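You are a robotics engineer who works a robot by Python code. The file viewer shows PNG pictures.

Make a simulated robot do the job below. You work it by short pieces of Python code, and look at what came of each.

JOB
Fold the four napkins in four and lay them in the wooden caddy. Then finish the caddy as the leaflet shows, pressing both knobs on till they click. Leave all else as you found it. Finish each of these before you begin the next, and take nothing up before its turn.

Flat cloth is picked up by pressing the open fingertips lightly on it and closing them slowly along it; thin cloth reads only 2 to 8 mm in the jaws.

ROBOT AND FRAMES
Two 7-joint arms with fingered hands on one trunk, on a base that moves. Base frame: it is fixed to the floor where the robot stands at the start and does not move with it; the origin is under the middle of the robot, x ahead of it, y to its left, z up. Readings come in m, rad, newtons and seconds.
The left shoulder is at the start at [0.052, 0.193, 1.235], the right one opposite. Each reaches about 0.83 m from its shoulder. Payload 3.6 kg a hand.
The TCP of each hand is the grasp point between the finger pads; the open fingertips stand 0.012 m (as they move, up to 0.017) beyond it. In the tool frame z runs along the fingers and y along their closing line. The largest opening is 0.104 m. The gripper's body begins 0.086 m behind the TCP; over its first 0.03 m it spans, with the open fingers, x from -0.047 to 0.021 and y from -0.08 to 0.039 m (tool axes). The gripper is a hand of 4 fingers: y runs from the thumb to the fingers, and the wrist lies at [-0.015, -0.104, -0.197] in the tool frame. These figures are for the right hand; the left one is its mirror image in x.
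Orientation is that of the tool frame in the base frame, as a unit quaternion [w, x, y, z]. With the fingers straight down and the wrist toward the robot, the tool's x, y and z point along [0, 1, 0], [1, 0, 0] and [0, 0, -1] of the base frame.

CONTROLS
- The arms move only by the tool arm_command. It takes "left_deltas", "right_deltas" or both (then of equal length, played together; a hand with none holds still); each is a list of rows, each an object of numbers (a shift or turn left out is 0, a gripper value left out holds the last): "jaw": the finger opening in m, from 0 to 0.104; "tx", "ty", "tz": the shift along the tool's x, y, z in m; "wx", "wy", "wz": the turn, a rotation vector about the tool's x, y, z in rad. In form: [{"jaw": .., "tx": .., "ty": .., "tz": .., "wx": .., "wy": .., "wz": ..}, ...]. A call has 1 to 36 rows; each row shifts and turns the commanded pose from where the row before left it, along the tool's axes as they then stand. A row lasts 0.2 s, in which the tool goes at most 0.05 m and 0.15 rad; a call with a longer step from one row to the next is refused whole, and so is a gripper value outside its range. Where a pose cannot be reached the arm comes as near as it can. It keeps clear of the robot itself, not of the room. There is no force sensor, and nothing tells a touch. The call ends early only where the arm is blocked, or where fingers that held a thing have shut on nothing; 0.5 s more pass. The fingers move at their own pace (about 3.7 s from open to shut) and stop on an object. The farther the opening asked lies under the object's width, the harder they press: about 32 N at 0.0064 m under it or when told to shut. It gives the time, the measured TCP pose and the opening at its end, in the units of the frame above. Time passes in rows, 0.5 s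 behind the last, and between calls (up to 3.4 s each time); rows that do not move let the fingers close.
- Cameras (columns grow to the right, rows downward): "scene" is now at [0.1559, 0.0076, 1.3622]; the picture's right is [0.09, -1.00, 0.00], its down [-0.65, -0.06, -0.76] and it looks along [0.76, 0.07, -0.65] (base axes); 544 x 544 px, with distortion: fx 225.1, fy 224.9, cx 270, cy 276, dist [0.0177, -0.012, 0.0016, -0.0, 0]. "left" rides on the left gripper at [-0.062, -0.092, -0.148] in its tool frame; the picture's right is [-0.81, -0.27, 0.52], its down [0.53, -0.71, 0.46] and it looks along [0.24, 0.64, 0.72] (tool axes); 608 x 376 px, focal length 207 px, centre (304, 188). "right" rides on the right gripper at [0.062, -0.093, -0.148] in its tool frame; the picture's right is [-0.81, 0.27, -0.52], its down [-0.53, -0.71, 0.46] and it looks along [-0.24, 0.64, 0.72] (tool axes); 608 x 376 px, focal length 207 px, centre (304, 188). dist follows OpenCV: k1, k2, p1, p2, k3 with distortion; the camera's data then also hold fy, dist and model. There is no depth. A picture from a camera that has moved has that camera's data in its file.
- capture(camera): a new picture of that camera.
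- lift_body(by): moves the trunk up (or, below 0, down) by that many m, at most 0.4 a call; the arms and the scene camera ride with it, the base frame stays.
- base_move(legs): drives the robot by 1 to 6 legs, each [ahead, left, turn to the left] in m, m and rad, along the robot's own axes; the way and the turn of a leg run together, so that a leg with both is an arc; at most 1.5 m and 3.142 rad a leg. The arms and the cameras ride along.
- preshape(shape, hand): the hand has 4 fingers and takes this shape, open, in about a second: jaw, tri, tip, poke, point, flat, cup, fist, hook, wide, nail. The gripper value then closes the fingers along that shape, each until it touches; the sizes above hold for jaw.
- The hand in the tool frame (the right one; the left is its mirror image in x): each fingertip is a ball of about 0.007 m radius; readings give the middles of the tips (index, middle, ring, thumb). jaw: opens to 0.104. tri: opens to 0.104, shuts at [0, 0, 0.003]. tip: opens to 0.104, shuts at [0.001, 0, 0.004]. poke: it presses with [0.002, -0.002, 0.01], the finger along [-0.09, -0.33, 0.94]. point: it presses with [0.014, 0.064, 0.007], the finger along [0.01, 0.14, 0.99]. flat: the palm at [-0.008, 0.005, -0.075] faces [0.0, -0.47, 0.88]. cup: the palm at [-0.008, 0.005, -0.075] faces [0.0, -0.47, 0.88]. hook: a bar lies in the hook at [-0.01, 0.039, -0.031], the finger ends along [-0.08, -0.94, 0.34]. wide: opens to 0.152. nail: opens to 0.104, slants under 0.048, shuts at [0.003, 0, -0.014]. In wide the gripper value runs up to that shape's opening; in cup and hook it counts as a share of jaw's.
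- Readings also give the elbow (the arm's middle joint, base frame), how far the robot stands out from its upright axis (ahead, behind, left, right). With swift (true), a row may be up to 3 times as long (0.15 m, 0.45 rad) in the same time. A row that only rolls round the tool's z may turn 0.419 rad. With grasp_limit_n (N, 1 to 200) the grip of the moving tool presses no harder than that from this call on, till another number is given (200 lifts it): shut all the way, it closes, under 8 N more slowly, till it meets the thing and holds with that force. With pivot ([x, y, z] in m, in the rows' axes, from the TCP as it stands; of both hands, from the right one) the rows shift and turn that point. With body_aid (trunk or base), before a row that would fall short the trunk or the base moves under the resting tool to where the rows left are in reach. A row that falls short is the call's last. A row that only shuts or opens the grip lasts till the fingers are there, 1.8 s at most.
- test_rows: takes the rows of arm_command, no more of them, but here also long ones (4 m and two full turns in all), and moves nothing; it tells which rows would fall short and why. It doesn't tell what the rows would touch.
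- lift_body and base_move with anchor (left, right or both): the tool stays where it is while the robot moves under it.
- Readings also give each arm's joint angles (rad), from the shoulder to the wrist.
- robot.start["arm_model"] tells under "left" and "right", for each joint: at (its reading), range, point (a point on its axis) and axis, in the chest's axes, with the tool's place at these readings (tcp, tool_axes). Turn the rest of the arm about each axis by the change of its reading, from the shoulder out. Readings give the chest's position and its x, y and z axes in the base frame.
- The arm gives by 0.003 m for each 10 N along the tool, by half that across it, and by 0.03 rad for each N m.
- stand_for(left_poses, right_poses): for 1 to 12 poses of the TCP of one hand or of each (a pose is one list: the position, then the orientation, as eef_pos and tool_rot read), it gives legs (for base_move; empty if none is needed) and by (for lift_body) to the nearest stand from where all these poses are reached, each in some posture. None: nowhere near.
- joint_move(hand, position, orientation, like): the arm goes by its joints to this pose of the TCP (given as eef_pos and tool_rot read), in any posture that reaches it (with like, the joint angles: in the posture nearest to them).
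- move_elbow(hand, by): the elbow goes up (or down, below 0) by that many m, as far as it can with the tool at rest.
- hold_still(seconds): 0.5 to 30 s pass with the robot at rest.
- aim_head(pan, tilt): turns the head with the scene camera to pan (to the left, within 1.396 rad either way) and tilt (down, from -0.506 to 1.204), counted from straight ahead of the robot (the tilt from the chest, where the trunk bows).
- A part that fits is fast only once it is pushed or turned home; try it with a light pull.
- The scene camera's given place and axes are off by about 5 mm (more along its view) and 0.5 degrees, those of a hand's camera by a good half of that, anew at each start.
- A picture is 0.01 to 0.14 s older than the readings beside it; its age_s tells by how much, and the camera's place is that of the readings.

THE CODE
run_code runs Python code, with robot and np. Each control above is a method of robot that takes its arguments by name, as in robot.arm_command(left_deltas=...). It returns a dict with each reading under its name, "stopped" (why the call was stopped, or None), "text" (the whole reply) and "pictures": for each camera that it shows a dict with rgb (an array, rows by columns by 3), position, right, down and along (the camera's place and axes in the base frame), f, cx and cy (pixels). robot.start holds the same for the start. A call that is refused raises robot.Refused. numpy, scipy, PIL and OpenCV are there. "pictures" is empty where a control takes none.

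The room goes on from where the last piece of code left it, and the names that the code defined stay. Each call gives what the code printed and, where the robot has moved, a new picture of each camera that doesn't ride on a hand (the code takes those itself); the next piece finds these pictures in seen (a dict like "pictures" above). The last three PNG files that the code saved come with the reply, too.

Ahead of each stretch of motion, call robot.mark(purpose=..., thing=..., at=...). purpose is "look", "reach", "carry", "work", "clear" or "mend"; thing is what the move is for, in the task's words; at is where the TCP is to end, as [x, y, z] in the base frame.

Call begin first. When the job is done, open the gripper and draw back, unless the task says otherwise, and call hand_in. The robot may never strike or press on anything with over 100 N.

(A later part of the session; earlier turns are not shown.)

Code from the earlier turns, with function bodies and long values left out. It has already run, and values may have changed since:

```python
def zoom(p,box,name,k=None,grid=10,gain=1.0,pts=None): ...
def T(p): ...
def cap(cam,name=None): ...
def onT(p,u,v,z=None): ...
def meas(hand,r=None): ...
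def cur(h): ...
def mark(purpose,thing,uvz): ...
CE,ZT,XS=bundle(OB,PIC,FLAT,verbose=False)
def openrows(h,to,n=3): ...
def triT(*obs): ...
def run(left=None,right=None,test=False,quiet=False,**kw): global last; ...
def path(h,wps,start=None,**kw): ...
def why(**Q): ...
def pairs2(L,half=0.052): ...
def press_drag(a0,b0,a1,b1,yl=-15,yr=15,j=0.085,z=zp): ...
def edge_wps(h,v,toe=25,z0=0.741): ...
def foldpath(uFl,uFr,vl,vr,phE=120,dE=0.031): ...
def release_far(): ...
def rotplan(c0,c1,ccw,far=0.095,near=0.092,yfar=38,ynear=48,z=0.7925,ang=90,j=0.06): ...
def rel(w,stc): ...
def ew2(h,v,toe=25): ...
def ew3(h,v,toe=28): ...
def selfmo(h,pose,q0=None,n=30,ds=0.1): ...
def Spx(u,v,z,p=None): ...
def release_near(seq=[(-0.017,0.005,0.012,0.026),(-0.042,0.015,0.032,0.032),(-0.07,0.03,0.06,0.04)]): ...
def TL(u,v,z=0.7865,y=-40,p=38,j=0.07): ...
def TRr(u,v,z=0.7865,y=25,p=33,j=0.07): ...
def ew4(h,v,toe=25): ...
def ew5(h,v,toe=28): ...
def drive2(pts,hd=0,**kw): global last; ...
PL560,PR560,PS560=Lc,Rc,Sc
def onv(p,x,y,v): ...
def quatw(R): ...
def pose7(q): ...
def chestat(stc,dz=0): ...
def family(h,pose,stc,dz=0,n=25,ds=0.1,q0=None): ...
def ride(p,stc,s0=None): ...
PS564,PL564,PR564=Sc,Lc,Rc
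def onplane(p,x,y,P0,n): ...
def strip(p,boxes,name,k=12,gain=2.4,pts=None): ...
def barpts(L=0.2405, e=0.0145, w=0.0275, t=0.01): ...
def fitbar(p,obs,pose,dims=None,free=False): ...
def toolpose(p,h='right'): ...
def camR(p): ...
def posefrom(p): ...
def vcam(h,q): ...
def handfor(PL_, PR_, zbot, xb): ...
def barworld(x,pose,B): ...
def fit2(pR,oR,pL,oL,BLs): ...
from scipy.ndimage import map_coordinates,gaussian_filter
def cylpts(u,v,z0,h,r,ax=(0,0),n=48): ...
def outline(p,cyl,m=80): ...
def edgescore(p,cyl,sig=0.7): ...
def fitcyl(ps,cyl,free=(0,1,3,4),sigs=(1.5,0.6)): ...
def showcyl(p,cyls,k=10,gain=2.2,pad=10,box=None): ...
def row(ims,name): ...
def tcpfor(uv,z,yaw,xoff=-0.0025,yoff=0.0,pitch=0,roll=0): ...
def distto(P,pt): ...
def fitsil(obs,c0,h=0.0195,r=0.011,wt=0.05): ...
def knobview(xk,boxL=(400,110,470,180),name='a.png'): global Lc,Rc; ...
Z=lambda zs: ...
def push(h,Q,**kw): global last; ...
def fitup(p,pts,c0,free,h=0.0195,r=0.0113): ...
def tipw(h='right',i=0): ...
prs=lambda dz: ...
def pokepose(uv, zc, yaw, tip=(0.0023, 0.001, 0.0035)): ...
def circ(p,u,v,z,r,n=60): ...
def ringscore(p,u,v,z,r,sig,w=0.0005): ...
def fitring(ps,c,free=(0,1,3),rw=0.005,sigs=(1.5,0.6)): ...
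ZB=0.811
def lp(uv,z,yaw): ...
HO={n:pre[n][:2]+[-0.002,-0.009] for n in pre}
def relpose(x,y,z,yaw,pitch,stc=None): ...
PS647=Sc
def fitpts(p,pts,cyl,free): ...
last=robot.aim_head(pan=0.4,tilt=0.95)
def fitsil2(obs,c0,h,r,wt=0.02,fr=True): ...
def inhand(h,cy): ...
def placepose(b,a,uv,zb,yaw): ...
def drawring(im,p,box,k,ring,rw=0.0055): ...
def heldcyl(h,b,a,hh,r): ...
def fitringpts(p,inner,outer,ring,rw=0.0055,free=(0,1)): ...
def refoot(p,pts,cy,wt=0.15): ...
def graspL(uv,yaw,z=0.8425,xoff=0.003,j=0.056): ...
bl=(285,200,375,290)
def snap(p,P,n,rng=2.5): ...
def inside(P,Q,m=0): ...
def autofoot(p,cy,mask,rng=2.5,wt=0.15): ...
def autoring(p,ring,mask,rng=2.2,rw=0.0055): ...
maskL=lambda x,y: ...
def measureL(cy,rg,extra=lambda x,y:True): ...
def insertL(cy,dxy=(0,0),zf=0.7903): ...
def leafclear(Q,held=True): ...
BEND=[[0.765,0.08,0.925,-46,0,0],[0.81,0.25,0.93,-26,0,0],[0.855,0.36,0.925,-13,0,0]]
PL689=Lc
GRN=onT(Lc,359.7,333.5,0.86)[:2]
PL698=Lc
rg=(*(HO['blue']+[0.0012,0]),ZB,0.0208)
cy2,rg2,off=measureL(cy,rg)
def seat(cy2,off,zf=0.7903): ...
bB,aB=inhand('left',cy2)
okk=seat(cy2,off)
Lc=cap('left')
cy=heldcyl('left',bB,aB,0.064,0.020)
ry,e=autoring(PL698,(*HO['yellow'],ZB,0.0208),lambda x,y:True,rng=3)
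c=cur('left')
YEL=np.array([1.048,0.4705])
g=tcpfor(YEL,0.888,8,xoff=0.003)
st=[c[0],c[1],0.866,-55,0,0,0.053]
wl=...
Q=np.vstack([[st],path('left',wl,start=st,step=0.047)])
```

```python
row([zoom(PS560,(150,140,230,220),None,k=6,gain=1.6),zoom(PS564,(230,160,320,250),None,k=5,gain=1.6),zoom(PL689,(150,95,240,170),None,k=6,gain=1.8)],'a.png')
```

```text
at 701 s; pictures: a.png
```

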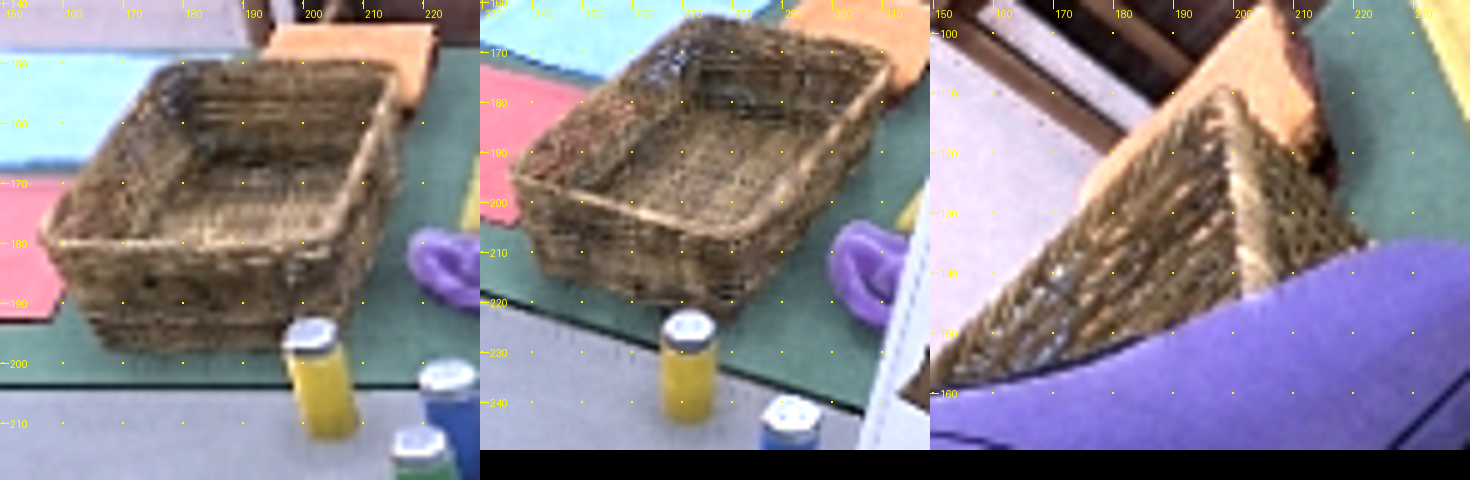

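```python
a=triT((PS560,214,151.5),(PS564,309.5,171),(PL689,198.5,111));print('far right corner',a)
print('near right',triT((PS560,202.5,181),(PS564,281.5,205)),onT(PS564,281.5,205,a[0][2]),onT(PS564,270,205.5,a[0][2]))
```

```text
far right corner (array([1.4843, 0.4863, 0.8749]), [0.0025, 0.0052, 0.0064])
near right (array([1.2035, 0.5015, 0.8446]), [0.0018, 0.0018]) [1.1593 0.4831 0.8749] [1.136  0.521  0.8749]
at 701 s; pictures: none, as the robot has not moved
```

```python
HO['yellow']=ry[:2].copy()
mark('reach','yellow shaker',[g[0],g[1],0.8425])
run(left=Q)
Lc=cap('left');PL706=Lc
k=fitcyl([Lc],[*YEL,ZT,0.075,0.0197],free=(0,1));print(k)
row([showcyl(Lc,[k],k=7,pad=25,gain=1.5),zoom(Lc,(150,60,450,300),None,k=3,grid=0,gain=1.6)],'a.png')
```

```text
t 706.0
left at [1.0481 0.4681 0.8883] [ 7.8 -0.  -0.2] w 0.0554 | err mm [-0.4  0.6  0.3] tips [[0.0348, 0.0039], [0.0348, 0.0044], [0.0352, 0.001], [-0.0356, 0.0026]]
[1.047  0.4672 0.7827 0.075  0.0197]
at 706 s; pictures: scene, a.png
```

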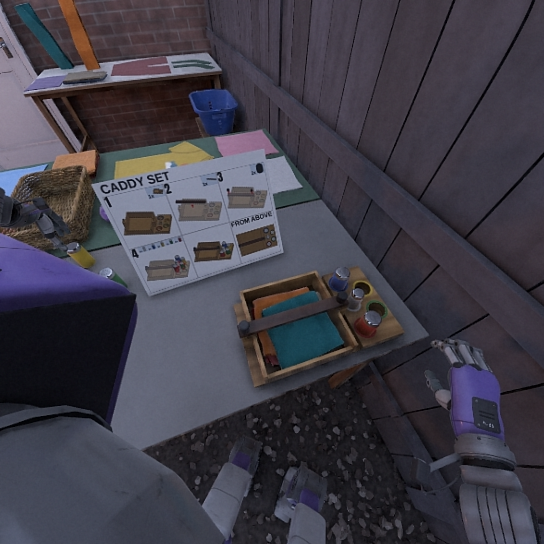

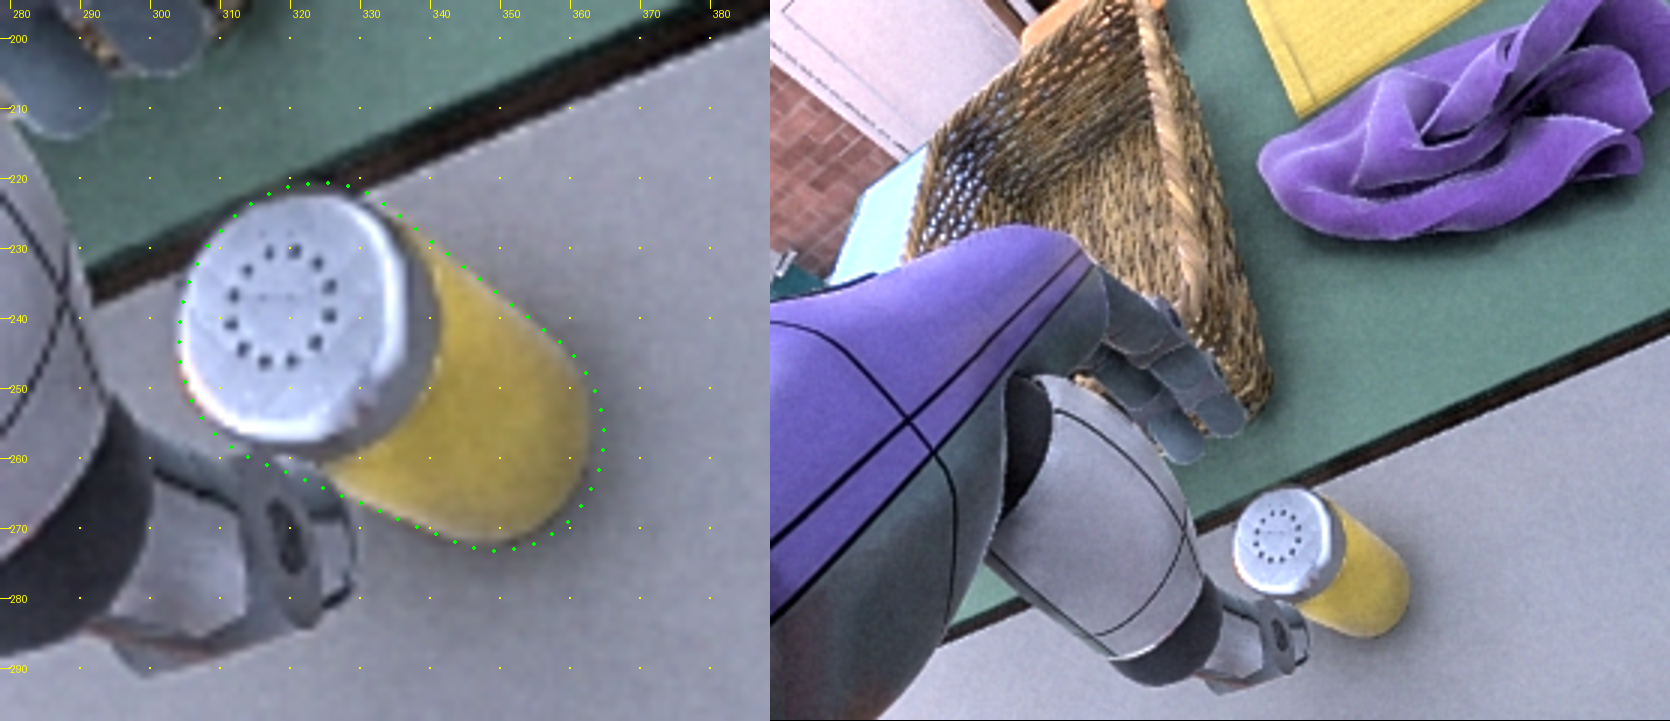

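```python
t=onT(Lc,318.7,238.3,0.86);cyY,e=autofoot(Lc,(*t[:2],ZT,0.064,0.020,(0,0)),lambda x,y:x>336,wt=3);print(t,np.round(cyY[:3],4),e)
YEL=(np.array(cyY[:2])+t[:2])/2
graspL(YEL,8)
Lc=cap('left');PL709=Lc
cyY,e=autofoot(Lc,(*YEL,ZT,0.064,0.020,(0,0)),maskL,wt=0.5);print(np.round(cyY[:3],4),np.degrees(cyY[5]).round(1),e)
bY,aY=inhand('left',cyY);print((bY*1000).round(1),aY.round(3))
row([showcyl(Lc,[cyY],k=9,pad=20,gain=1.5)],'a.png')
g=placepose(bY,aY,HO['yellow'],0.829,-87)
c=cur('left');st=[c[0],c[1],0.853,8,0,0,0]
wl=[[c[0]-0.01,c[1]-0.002,0.90,7,0,0,0],[0.96,0.445,0.94,-1,0,0,0],[0.865,0.38,0.942,-12,0,0,0],[0.812,0.25,0.938,-26,0,0,0],[0.77,0.05,0.942,-49,0,0,0],[0.71,-0.15,0.948,-72,0,0,0],[0.672,-0.258,0.945,-85,0,0,0],[g[0],g[1],0.92,-87,g[4],g[5],0],g+[0]]
Q=np.vstack([[st],path('left',wl,start=st)]);print(len(Q),leafclear(Q));print(Q[-8:,:4].round(3))
why(left=np.vstack([Q,[g[:2]+[0.85]+g[3:]+[0]]]))
```

```text
[1.0486 0.4686 0.86  ] [1.0494 0.4693 0.7827] 0.08
t 709.2
left at [1.0489 0.4665 0.8429] [ 7.8 -0.  -0.2] w 0.0317 | err mm [-0.6  0.5  0.4] tips [[0.0204, 0.004], [0.0221, 0.0042], [0.0148, -0.0001], [-0.0266, 0.0036]]
[[-0.0054, 0.0204, 0.004], [0.0116, 0.0221, 0.0042], [0.027, 0.0148, -0.0001], [0.0001, -0.0266, 0.0036]]
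[1.0462 0.4686 0.7827] [-0.4  0.2] 0.12
[ 2.6 -2.4 60.2] [ 0.004  0.004 -1.   ]
31 [0.073 0.073 0.072 0.073 0.082 0.109 0.116 0.103 0.083 0.065 0.06  0.055
 0.063 0.074 0.082 0.091 0.099 0.108 0.118 0.13  0.143 0.154 0.166 0.178
 0.194 0.216 0.243 0.254 0.249 0.246 0.246]
[[  0.712  -0.144   0.948 -71.244]
 [  0.7    -0.181   0.948 -75.626]
 [  0.688  -0.217   0.947 -80.053]
 [  0.674  -0.253   0.945 -84.347]
 [  0.665  -0.273   0.928 -86.797]
 [  0.664  -0.274   0.906 -87.   ]
 [  0.664  -0.274   0.894 -87.   ]
 [  0.664  -0.274   0.889 -87.   ]]
every row is in reach
at 709 s; pictures: scene, a.png
```

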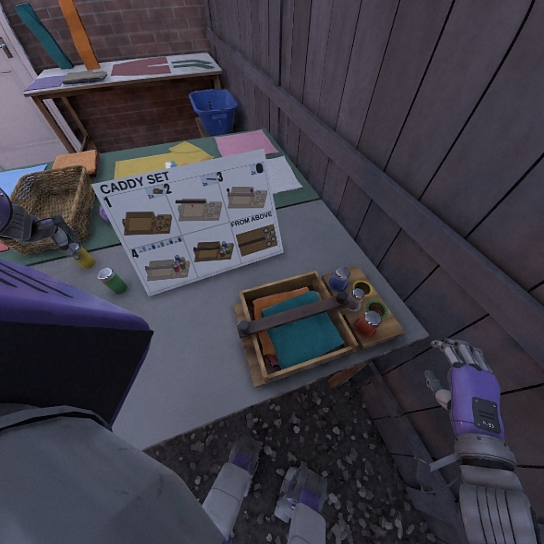

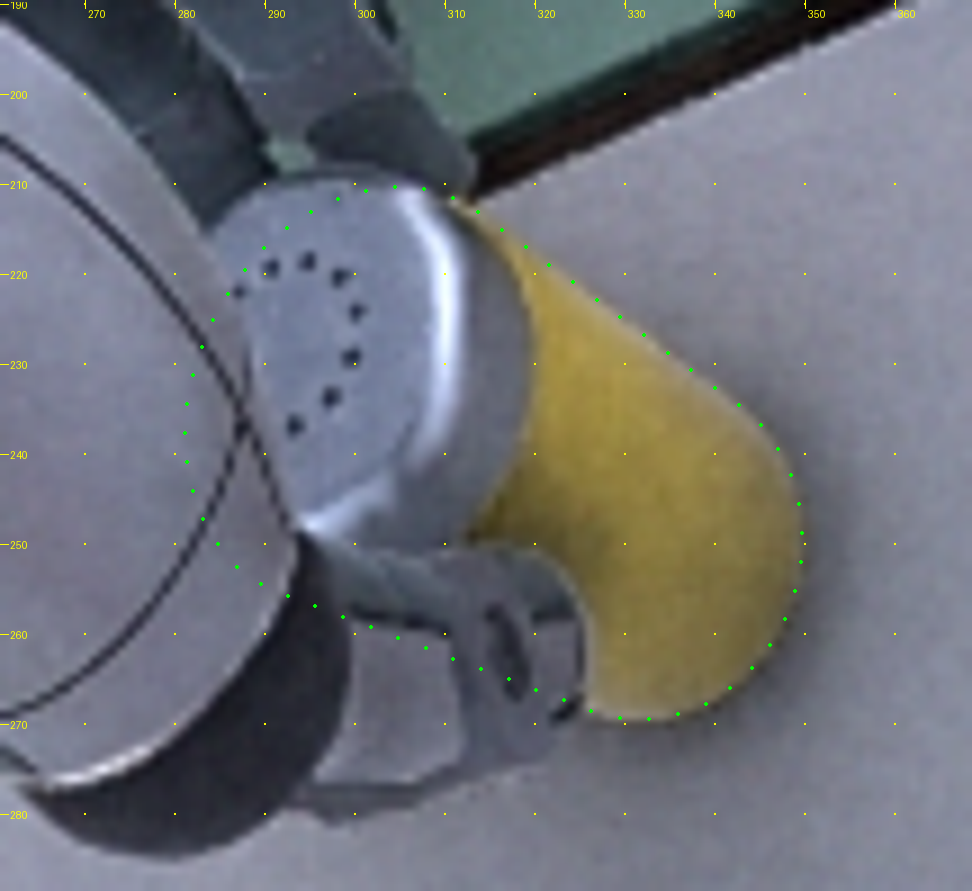

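```python
mark('carry','yellow shaker',[g[0],g[1],0.851])
run(left=Q)
print(T(last['left_elbow']).round(3),last['left_fingertips'])
Lc=cap('left');Rc=cap('right');PL716=Lc
cy=heldcyl('left',bY,aY,0.064,0.020);rg=(*HO['yellow'],ZB,0.0208)
Ow=outline(Lc,(0.6327,-0.2194,0.791,0.076,0.016),100)[0]
cy2,rg2,off=measureL(cy,rg,extra=lambda x,y:distto(Ow,np.array([x,y]))>3)
row([drawring(showcyl(Lc,[cy2],k=11,gain=1.7,box=bl),Lc,bl,11,rg2)],'a.png')
```

```text
t 715.9
left at [ 0.6641 -0.2737  0.8892] [-86.9   0.5   0.3] w 0.0302 | err mm [-0.1  0.5 -0. ] tips [[0.0204, 0.004], [0.021, 0.0038], [0.0148, -0.0001], [-0.0267, 0.0036]]
[0.697 0.119 1.052] [[-0.0054, 0.0204, 0.004], [0.0108, 0.021, 0.0038], [0.027, 0.0148, -0.0001], [0.0015, -0.0267, 0.0036]]
left cam: foot [ 0.6679 -0.2709  0.829 ] tilt [-0.2  0.5] 0.08 ring [ 0.6672 -0.271   0.811   0.0208] 0.15 offset mm [0.7 0.1]
at 716 s; pictures: scene, a.png
```

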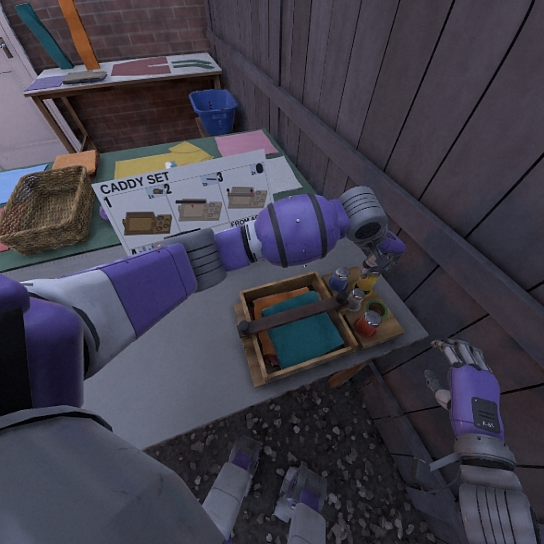

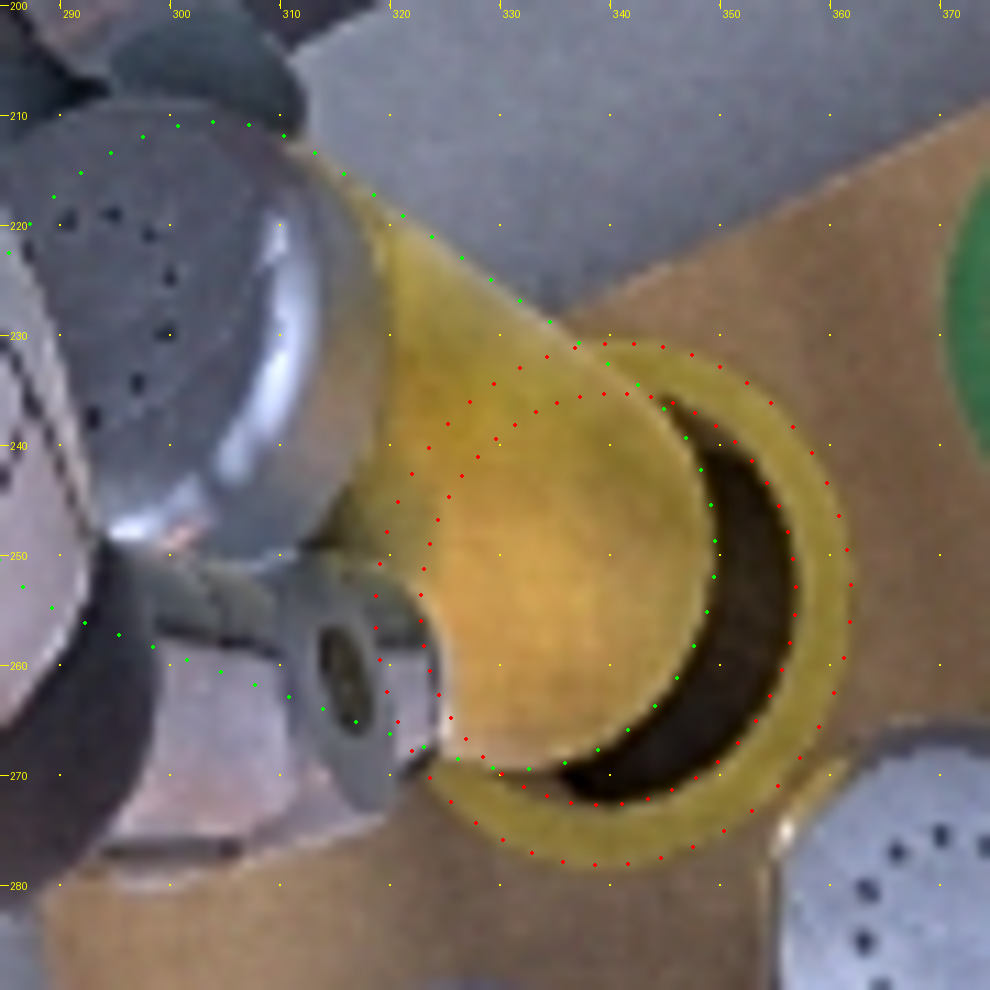

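```python
bY,aY=inhand('left',cy2)
okk=seat(cy2,off);print(okk)
Lc=cap('left');Rc=cap('right');cy=heldcyl('left',bY,aY,0.064,0.020);print(np.round(cy[:3],4))
row([drawring(showcyl(Lc,[cy],k=7,gain=1.9,box=(275,195,385,305)),Lc,(275,195,385,305),7,rg2),zoom(Rc,(135,120,255,240),None,k=6,gain=2.2)],'a.png')
```

```text
t 717.1
left at [ 0.6637 -0.274   0.8658] [-86.9   0.4   0.4] w 0.031 | err mm [ 0.2  0.3 -0.4] tips [[0.0204, 0.004], [0.021, 0.0038], [0.0148, -0.0001], [-0.0272, 0.0025]]
lag change mm -0.4 cap shift px [0 0] 0.9
t 718.0
left at [ 0.6641 -0.2744  0.8509] [-86.9   0.5   0.3] w 0.031 | err mm [ 0.7 -0.1  0.4] tips [[0.0204, 0.004], [0.021, 0.0038], [0.0148, -0.0001], [-0.0272, 0.0025]]
True
[ 0.6679 -0.2716  0.7907]
at 718 s; pictures: scene, a.png
```

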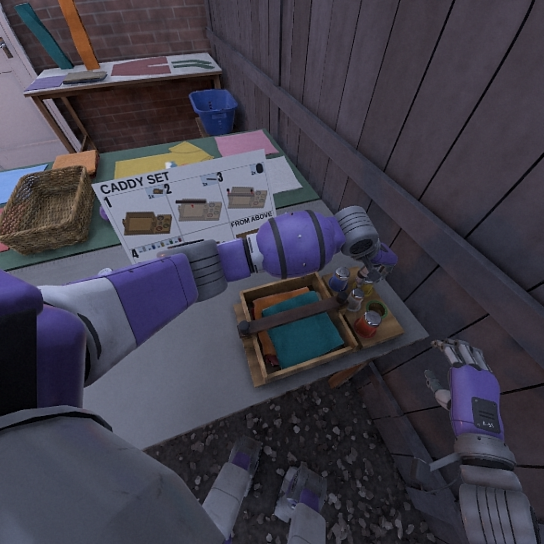

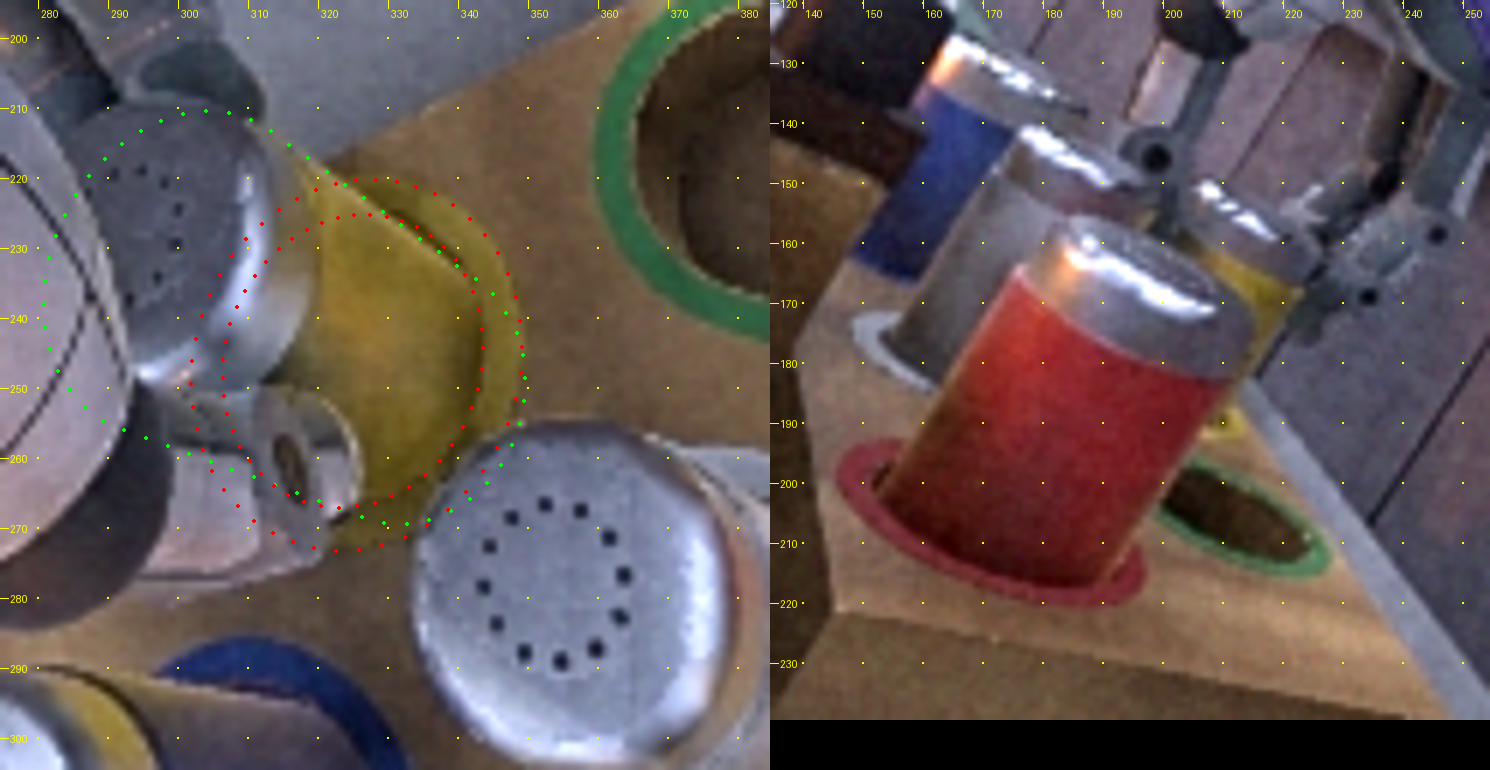

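```python
rgn,e=autoring(PL716,(*HO['green'],ZB,0.0208),lambda x,y:True,rng=3);print(rgn,e,HO['green'])
mark('clear','yellow shaker',cur('left')[:3]+np.array([0,0,0.05]))
run(left=openrows('left',0.051,n=1),quiet=True)
c=cur('left');g=tcpfor(GRN,0.888,-6,xoff=0.003)
st=[c[0],c[1],0.866,-87,0,0,0.051]
wl=[[c[0]+0.001,c[1]+0.004,0.903,-86,0,0,0.051],[0.705,-0.15,0.922,-73,0,0,0.056],[0.765,0.06,0.925,-48,0,0,0.056],[0.81,0.25,0.928,-25,0,0,0.056],[0.86,0.355,0.918,-11,0,0,0.056],[0.903,0.369,0.899,-6,0,0,0.056],g+[0.056]]
Q=np.vstack([[st],path('left',wl,start=st,step=0.047)]);print(len(Q),leafclear(Q,False),leafclear(np.array([g[:2]+[z]+g[3:] for z in(0.865,0.842)]),False))
mark('reach','green shaker',[g[0],g[1],0.8425])
if leafclear(Q,False).min()>0.028: run(left=Q)
Lc=cap('left');PL724=Lc
k=fitcyl([Lc],[*GRN,ZT,0.075,0.0197],free=(0,1));print(k)
row([showcyl(Lc,[k],k=7,pad=25,gain=1.5)],'a.png')
```

```text
[ 0.59933244 -0.26969795  0.811       0.0208    ] 0.14 [ 0.5977 -0.2707]
21 [0.267 0.27  0.276 0.256 0.221 0.19  0.167 0.153 0.138 0.125 0.112 0.101
 0.092 0.082 0.072 0.059 0.058 0.044 0.047 0.046 0.042] [0.04  0.041]
t 724.1
left at [0.9126 0.369  0.8884] [-6.1 -0.2 -0.2] w 0.0547 | err mm [0.3 0.6 0.4] tips [[0.0338, 0.0037], [0.0356, 0.0041], [0.0358, 0.0012], [-0.0367, 0.003]]
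[0.9101 0.3703 0.7827 0.075  0.0197]
at 724 s; pictures: scene, a.png
```

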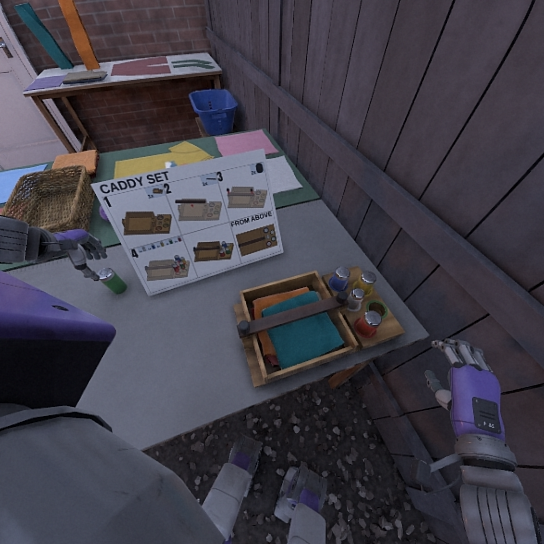

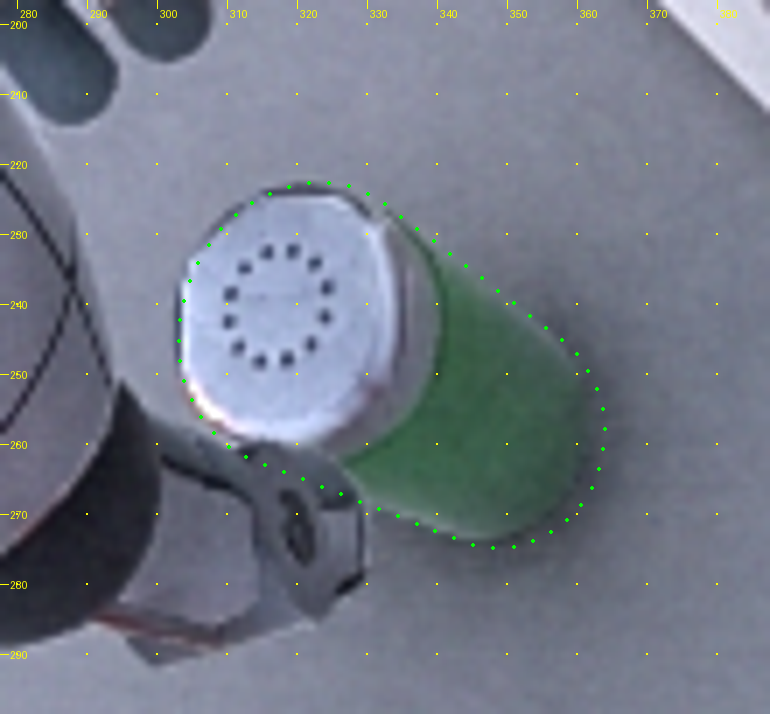

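```python
HO['green']=np.array([0.599,-0.2695])
t=onT(Lc,317.2,240.2,0.86);cyG,e=autofoot(Lc,(*t[:2],ZT,0.064,0.020,(0,0)),lambda x,y:x>336,wt=3);print(t,np.round(cyG[:3],4),e)
GRN=(np.array(cyG[:2])+t[:2])/2
graspL(GRN,-6)
Lc=cap('left');PL727=Lc
cyG,e=autofoot(Lc,(*GRN,ZT,0.064,0.020,(0,0)),maskL,wt=0.5);print(np.round(cyG[:3],4),np.degrees(cyG[5]).round(1),e)
bG,aG=inhand('left',cyG);print((bG*1000).round(1),aG.round(3))
row([showcyl(Lc,[cyG],k=9,pad=20,gain=1.5)],'a.png')
g=placepose(bG,aG,HO['green'],0.829,-88)
c=cur('left');st=[c[0],c[1],0.853,-6,0,0,0]
wl=[[c[0]-0.015,c[1]+0.002,0.895,-7,0,0,0],[0.835,0.33,0.925,-16,0,0,0],[0.805,0.22,0.935,-29,0,0,0],[0.74,0.03,0.948,-52,0,0,0],[0.625,-0.125,0.957,-73,0,0,0],[0.598,-0.25,0.953,-86,0,0,0],[g[0],g[1],0.925,-88,g[4],g[5],0],g+[0]]
Q=np.vstack([[st],path('left',wl,start=st)]);print(len(Q),leafclear(Q));print(Q[-10:,:4].round(3))
why(left=np.vstack([Q,[g[:2]+[0.85]+g[3:]+[0]]]))
```

```text
[0.9125 0.3717 0.86  ] [0.9109 0.373  0.7827] 0.27
t 727.1
left at [0.9114 0.3694 0.8428] [-6.1 -0.2 -0.2] w 0.0328 | err mm [-0.1  0.1  0.3] tips [[0.0222, 0.0045], [0.0237, 0.0037], [0.0184, 0.0001], [-0.0254, 0.0031]]
[[-0.0072, 0.0222, 0.0045], [0.0107, 0.0237, 0.0037], [0.0272, 0.0184, 0.0001], [0.0002, -0.0254, 0.0031]]
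[0.9089 0.3742 0.7827] [ 1.7 -0.1] 0.14
[ 4.6 -2.8 60.1] [-0.032 -0.002 -0.999]
26 [0.042 0.042 0.045 0.052 0.041 0.053 0.056 0.064 0.074 0.087 0.099 0.113
 0.127 0.144 0.166 0.191 0.216 0.24  0.258 0.27  0.284 0.301 0.311 0.306
 0.303 0.302]
[[ 6.6900e-01 -5.9000e-02  9.5500e-01 -6.4353e+01]
 [ 6.4400e-01 -9.0000e-02  9.5600e-01 -6.8550e+01]
 [ 6.2500e-01 -1.2400e-01  9.5700e-01 -7.2921e+01]
 [ 6.1400e-01 -1.6200e-01  9.5700e-01 -7.7175e+01]
 [ 6.0600e-01 -2.0100e-01  9.5600e-01 -8.1197e+01]
 [ 5.9900e-01 -2.4000e-01  9.5400e-01 -8.5037e+01]
 [ 5.9700e-01 -2.6900e-01  9.3600e-01 -8.7698e+01]
 [ 5.9600e-01 -2.7200e-01  9.1000e-01 -8.8000e+01]
 [ 5.9600e-01 -2.7200e-01  8.9400e-01 -8.8000e+01]
 [ 5.9600e-01 -2.7200e-01  8.8900e-01 -8.8000e+01]]
every row is in reach
at 727 s; pictures: scene, a.png
```

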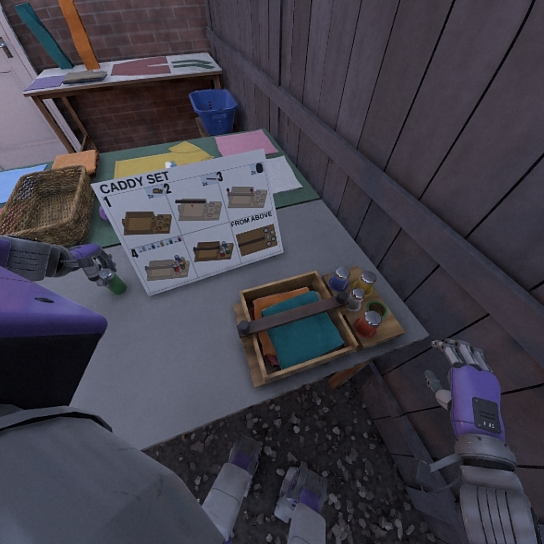

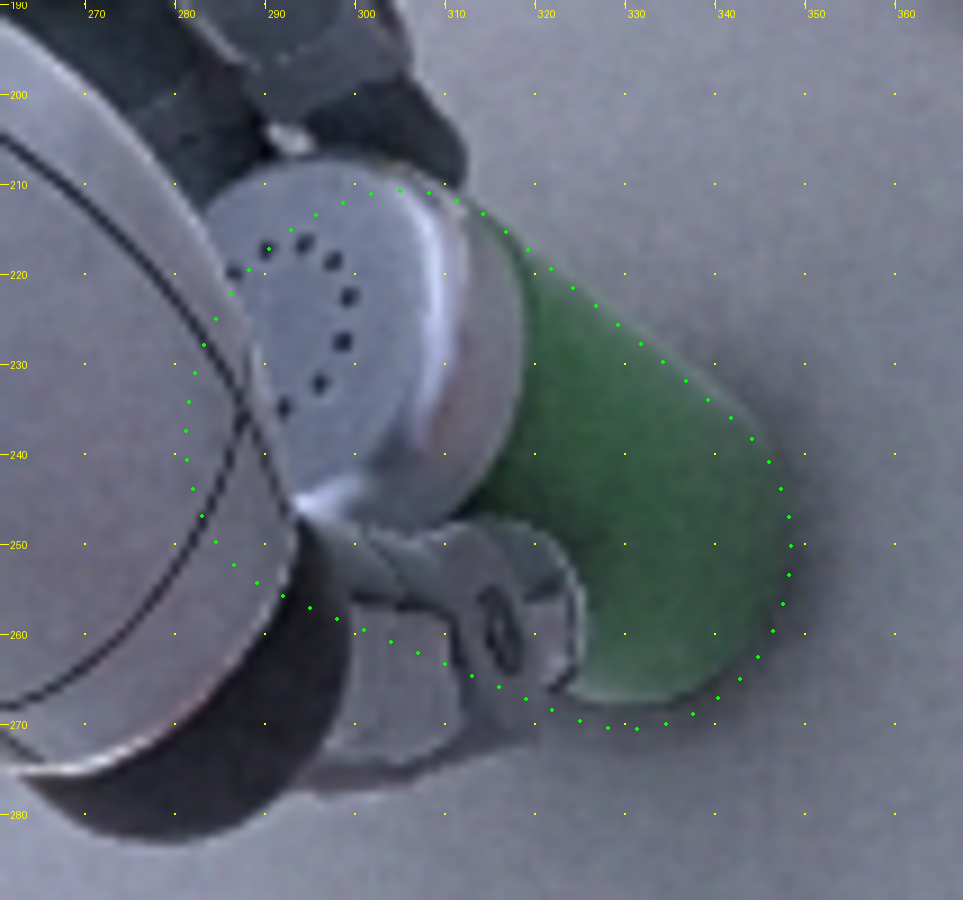

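```python
pts=[(314,212.3),(322,218.3),(330,224.5),(338,230.5),(344,236),(347.7,244),(347.7,252),(344.5,260),(338,266),(331,267.7),(326,267.3)]
cyG,r=refoot(Lc,pts,(*GRN,ZT,0.064,0.020,(0,0)),wt=0.5);print(np.round(cyG[:3],4),np.degrees(cyG[5]).round(1),r)
bG,aG=inhand('left',cyG);print((bG*1000).round(1),aG.round(3))
g=placepose(bG,aG,HO['green'],0.829,-88)
wl[-2]=[g[0],g[1],0.925,-88,g[4],g[5],0];wl[-1]=g+[0]
Q=np.vstack([[st],path('left',wl,start=st)])
mark('carry','green shaker',[g[0],g[1],0.851])
run(left=Q)
print(T(last['left_elbow']).round(3),last['left_fingertips'])
Lc=cap('left');Rc=cap('right');PL733=Lc
cy=heldcyl('left',bG,aG,0.064,0.020);rg=(*HO['green'],ZB,0.0208)
Ow=outline(Lc,(0.566,-0.2134,0.791,0.076,0.020),100)[0]
cy2,rg2,off=measureL(cy,rg,extra=lambda x,y:distto(Ow,np.array([x,y]))>3)
br2=(175,150,250,230)
row([drawring(showcyl(Lc,[cy2],k=9,gain=2,box=bl),Lc,bl,9,rg2),drawring(showcyl(Rc,[cy2],k=9,gain=2.2,box=br2),Rc,br2,9,rg2)],'a.png')
```

```text
[0.9112 0.3728 0.7827] [0.2 0. ] [-0.   0.1  0.1  0.2 -0.1 -0.1 -0.1  0.1  0.2 -0.1  0.   0.1  0. ]
[ 3.5 -0.4 60.1] [-0.006 -0.002 -1.   ]
t 732.9
left at [ 0.5964 -0.2697  0.8892] [-88.1   0.2  -0.4] w 0.0306 | err mm [0.6 0.4 0.1] tips [[0.022, 0.0033], [0.0237, 0.0037], [0.0184, 0.0001], [-0.0243, 0.0035]]
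[0.666 0.112 1.023] [[-0.0068, 0.022, 0.0033], [0.0107, 0.0237, 0.0037], [0.0272, 0.0184, 0.0001], [-0.0011, -0.0243, 0.0035]]
left cam: foot [ 0.5992 -0.2675  0.8291] tilt [ 3.6 -1.4] 0.12 ring [ 0.5998 -0.2702  0.811   0.0208] 0.12 offset mm [-0.6  2.8]
at 733 s; pictures: scene, a.png
```

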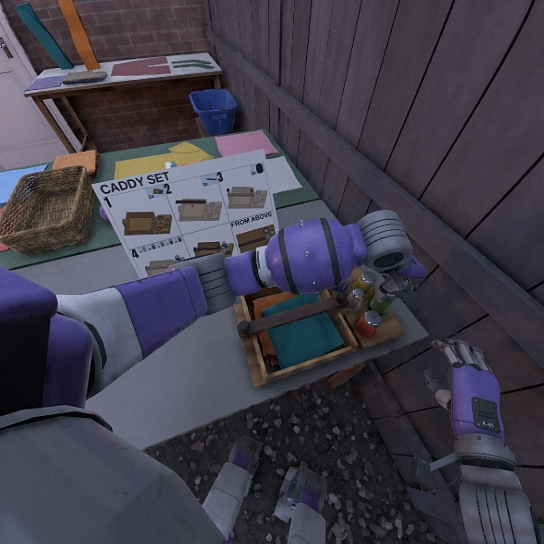

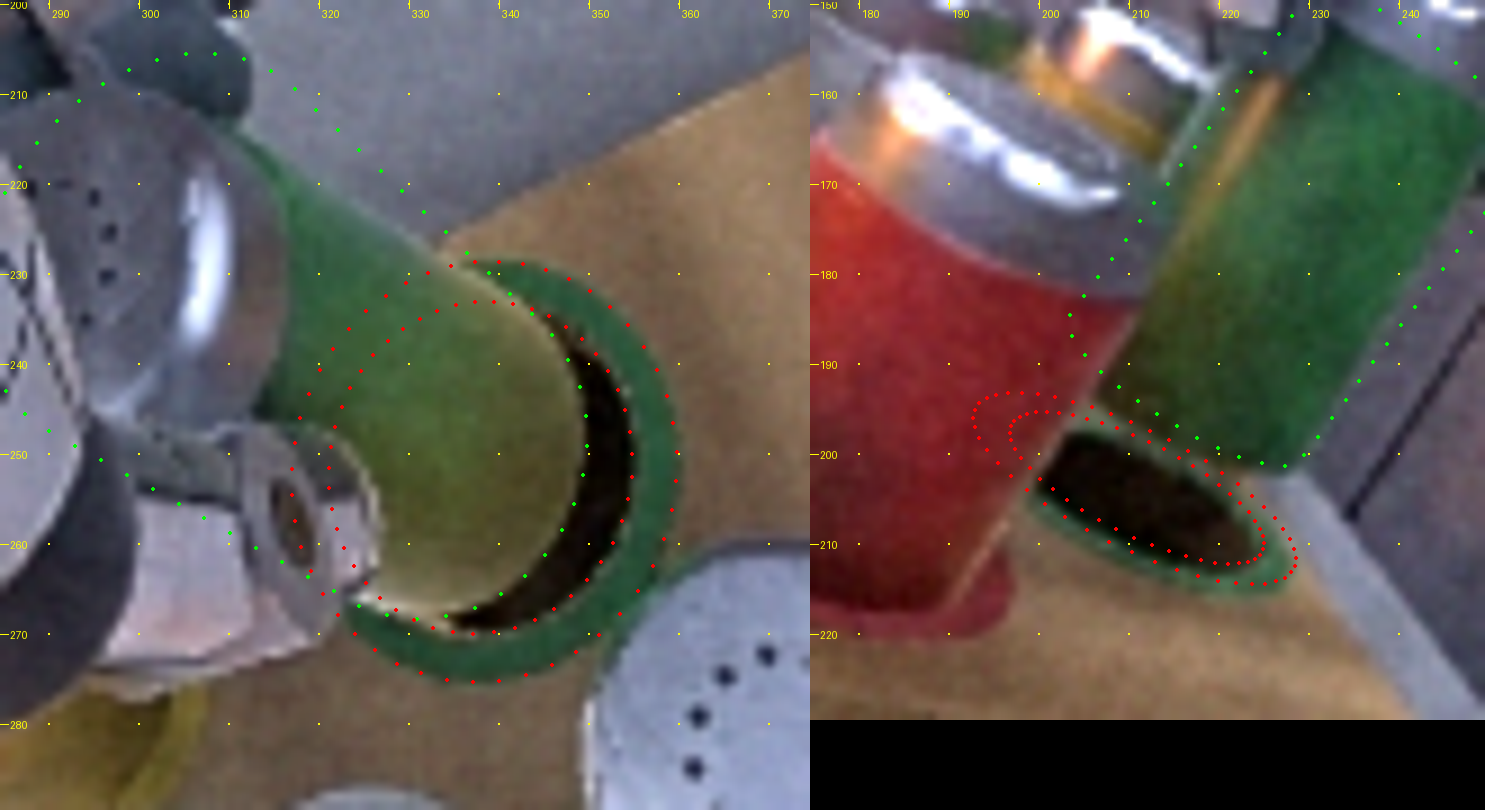

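```python
pL=[(312,214.3),(318,218.3),(326,223.3),(333,227.7),(340,232),(346,237.5),(349.3,244),(349.6,251),(347.3,258.5),(342,264.7),(335,267.8),(328,267.6)]
cy2,r=refoot(Lc,pL,cy,wt=0.1);print(np.round(cy2[:3],4),np.degrees(cy2[5]).round(1),r)
# cap centre from its ring of holes, for the tilt
for p in(PL727,Lc):
    pass
pR=[(248,169),(243,177),(238,185),(233,193),(229,200),(226,202.2),(219,200.7),(212,197.3),(207,194.3),(216.5,163)]
cyb,r=fitsil2([(Lc,pL),(Rc,pR)],cy[:3],0.064,0.020,fr=False);print(np.round(cyb[:5],4),np.degrees(cyb[5]).round(1),r)
row([drawring(showcyl(Lc,[cyb],k=9,gain=2,box=bl),Lc,bl,9,rg2),showcyl(Rc,[cyb],k=7,gain=2.2,box=(190,125,280,225))],'a.png')
```

```text
[ 0.5993 -0.2679  0.8291] [-3.8  1.1] [ 0.2 -0.1 -0.1 -0.2 -0.2 -0.2  0.2  0.1  0.1 -0.  -0.2 -0.2 -0.3  0.1]
[ 0.6    -0.2685  0.8258  0.064   0.02  ] [-1.5  2. ] [ 0.1 -0.1 -0.   0.1  0.2 -0.1  0.2  0.1 -0.  -0.2 -0.4 -0.3  0.1 -0.2
 -0.4 -0.7 -0.6  0.2  0.2 -0.1 -0.1 -0.3 -0.   0.  -0.2]
at 733 s; pictures: a.png
```

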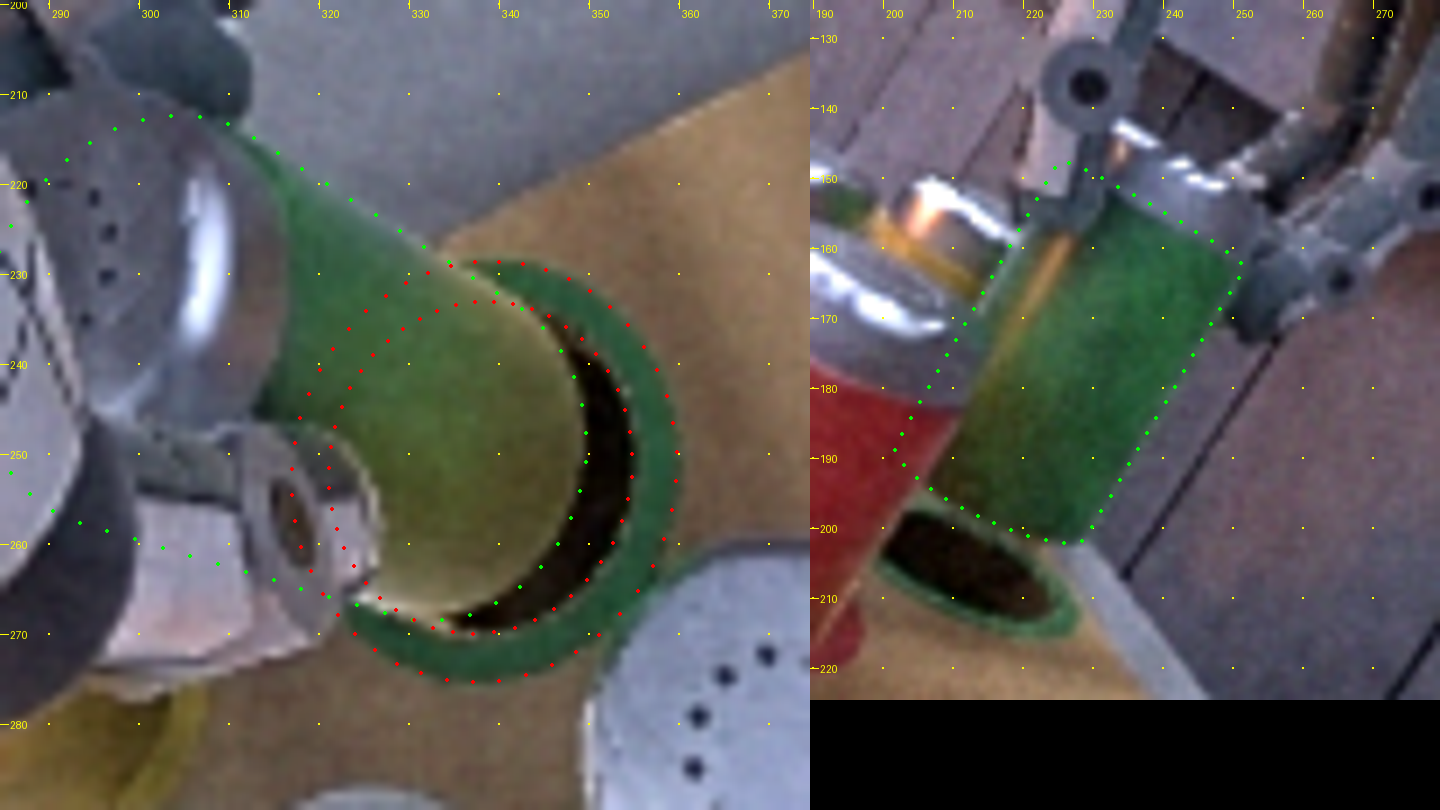

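```python
cyG=(0.5993,-0.2679,0.8291,0.064,0.020,np.radians([0.3,2.2]))
bG,aG=inhand('left',cyG);print((bG*1000).round(1),aG.round(3))
g=np.array(placepose(bG,aG,rg2[:2],0.8135,-88)+[0]);g[:2]-=[0.0005,0.0003];c=cur('left');print(g.round(4))
Q=np.array([np.r_[c[:2]*0.4+g[:2]*0.6,c[2]-0.005,c[3:]*0.4+g[3:]*0.6],np.r_[g[:2],g[2]+0.004,g[3:]],g])
run(left=Q)
Lc=cap('left');Rc=cap('right');cy=heldcyl('left',bG,aG,0.064,0.020);print(np.round(cy[:3],4),rg2)
row([drawring(showcyl(Lc,[cy],k=9,gain=2,box=bl),Lc,bl,9,rg2),zoom(Rc,br2,None,k=9,gain=2.2)],'a.png')
```

```text
[ 3.3 -1.9 60.1] [ 0.032  0.01  -0.999]
[  0.5942  -0.272    0.8735 -88.       0.5621   1.8209   0.    ]
t 733.9
left at [ 0.5946 -0.2719  0.8731] [-88.1   0.4   1.8] w 0.0306 | err mm [ 0.4  0.2 -0.4] tips [[0.022, 0.0033], [0.0237, 0.0037], [0.0184, 0.0001], [-0.0243, 0.0035]]
[ 0.5997 -0.2703  0.8131] [ 0.59984091 -0.27024276  0.811       0.0208    ]
at 734 s; pictures: scene, a.png
```

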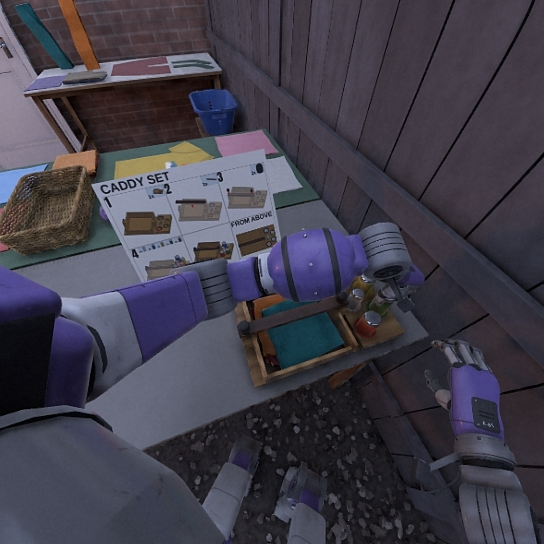

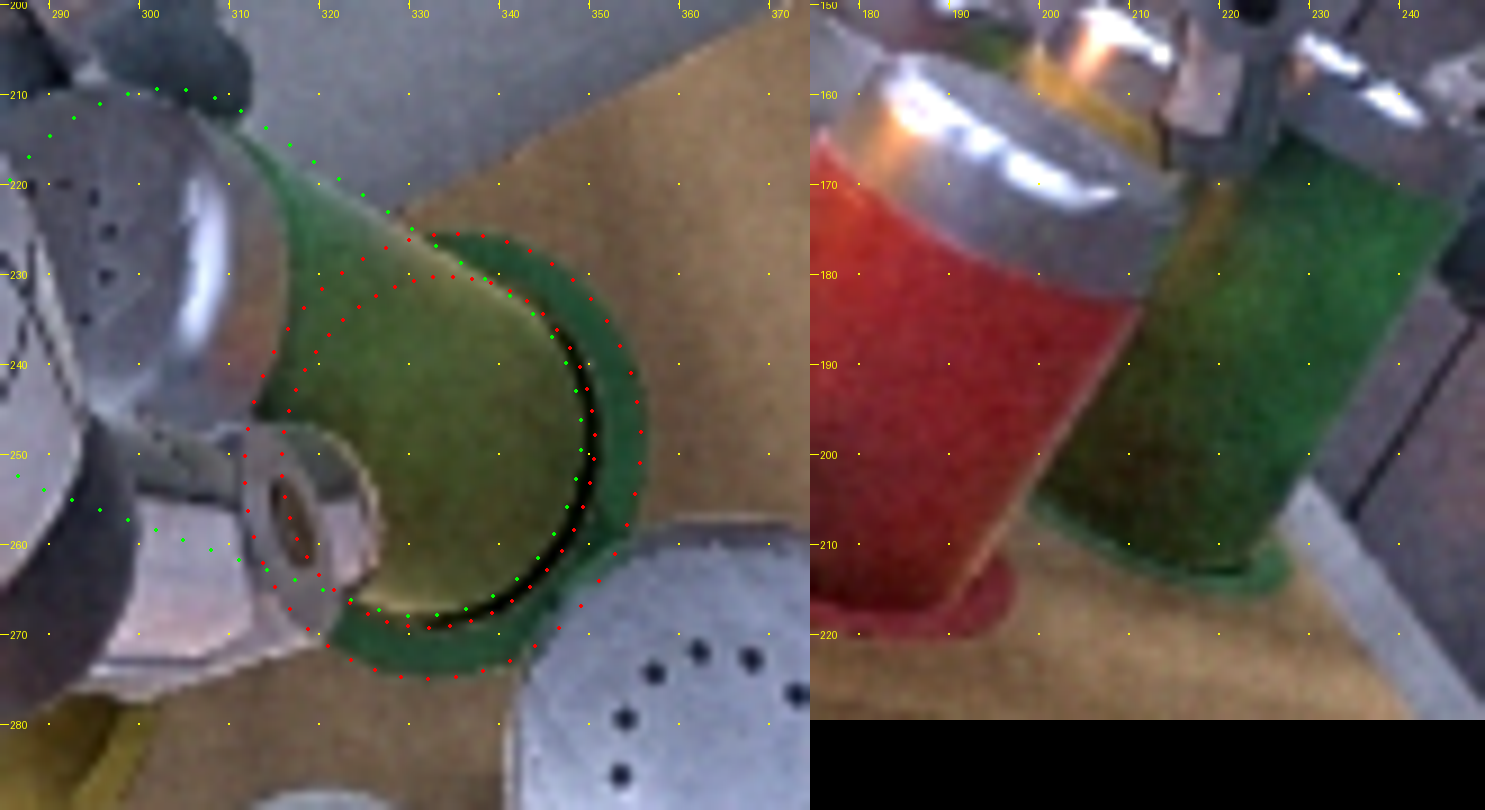

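```python
c=cur('left');e0=T(meas('left')[0])[2]-c[2]
run(left=np.array([c-[0,0,z,0,0,0,0] for z in(0.002,0.005,0.009)]))
e1=T(meas('left')[0])[2]-cur('left')[2];print(e1-e0)
if e1-e0<0.0015: run(left=np.array([c-[0,0,z,0,0,0,0] for z in(0.015,0.020,0.0222)]))
Lc=cap('left');Rc=cap('right');cy=heldcyl('left',bG,aG,0.064,0.020);print(np.round(cy[:3],4))
row([drawring(showcyl(Lc,[cy],k=9,gain=2,box=bl),Lc,bl,9,rg2),zoom(Rc,br2,None,k=9,gain=2.2)],'a.png')
```

```text
t 735.0
left at [ 0.5945 -0.2718  0.8647] [-88.1   0.4   1.8] w 0.0328 | err mm [0.3 0.2 0.2] tips [[0.0214, 0.0032], [0.0237, 0.0037], [0.0184, 0.0001], [-0.0248, 0.0037]]
0.0006000000000000449
t 735.9
left at [ 0.5944 -0.2719  0.8522] [-88.1   0.6   1.8] w 0.0335 | err mm [0.2 0.1 0.9] tips [[0.0214, 0.0032], [0.0237, 0.0037], [0.0184, 0.0001], [-0.0248, 0.0037]]
[ 0.5995 -0.2704  0.7922]
at 736 s; pictures: scene, a.png
```

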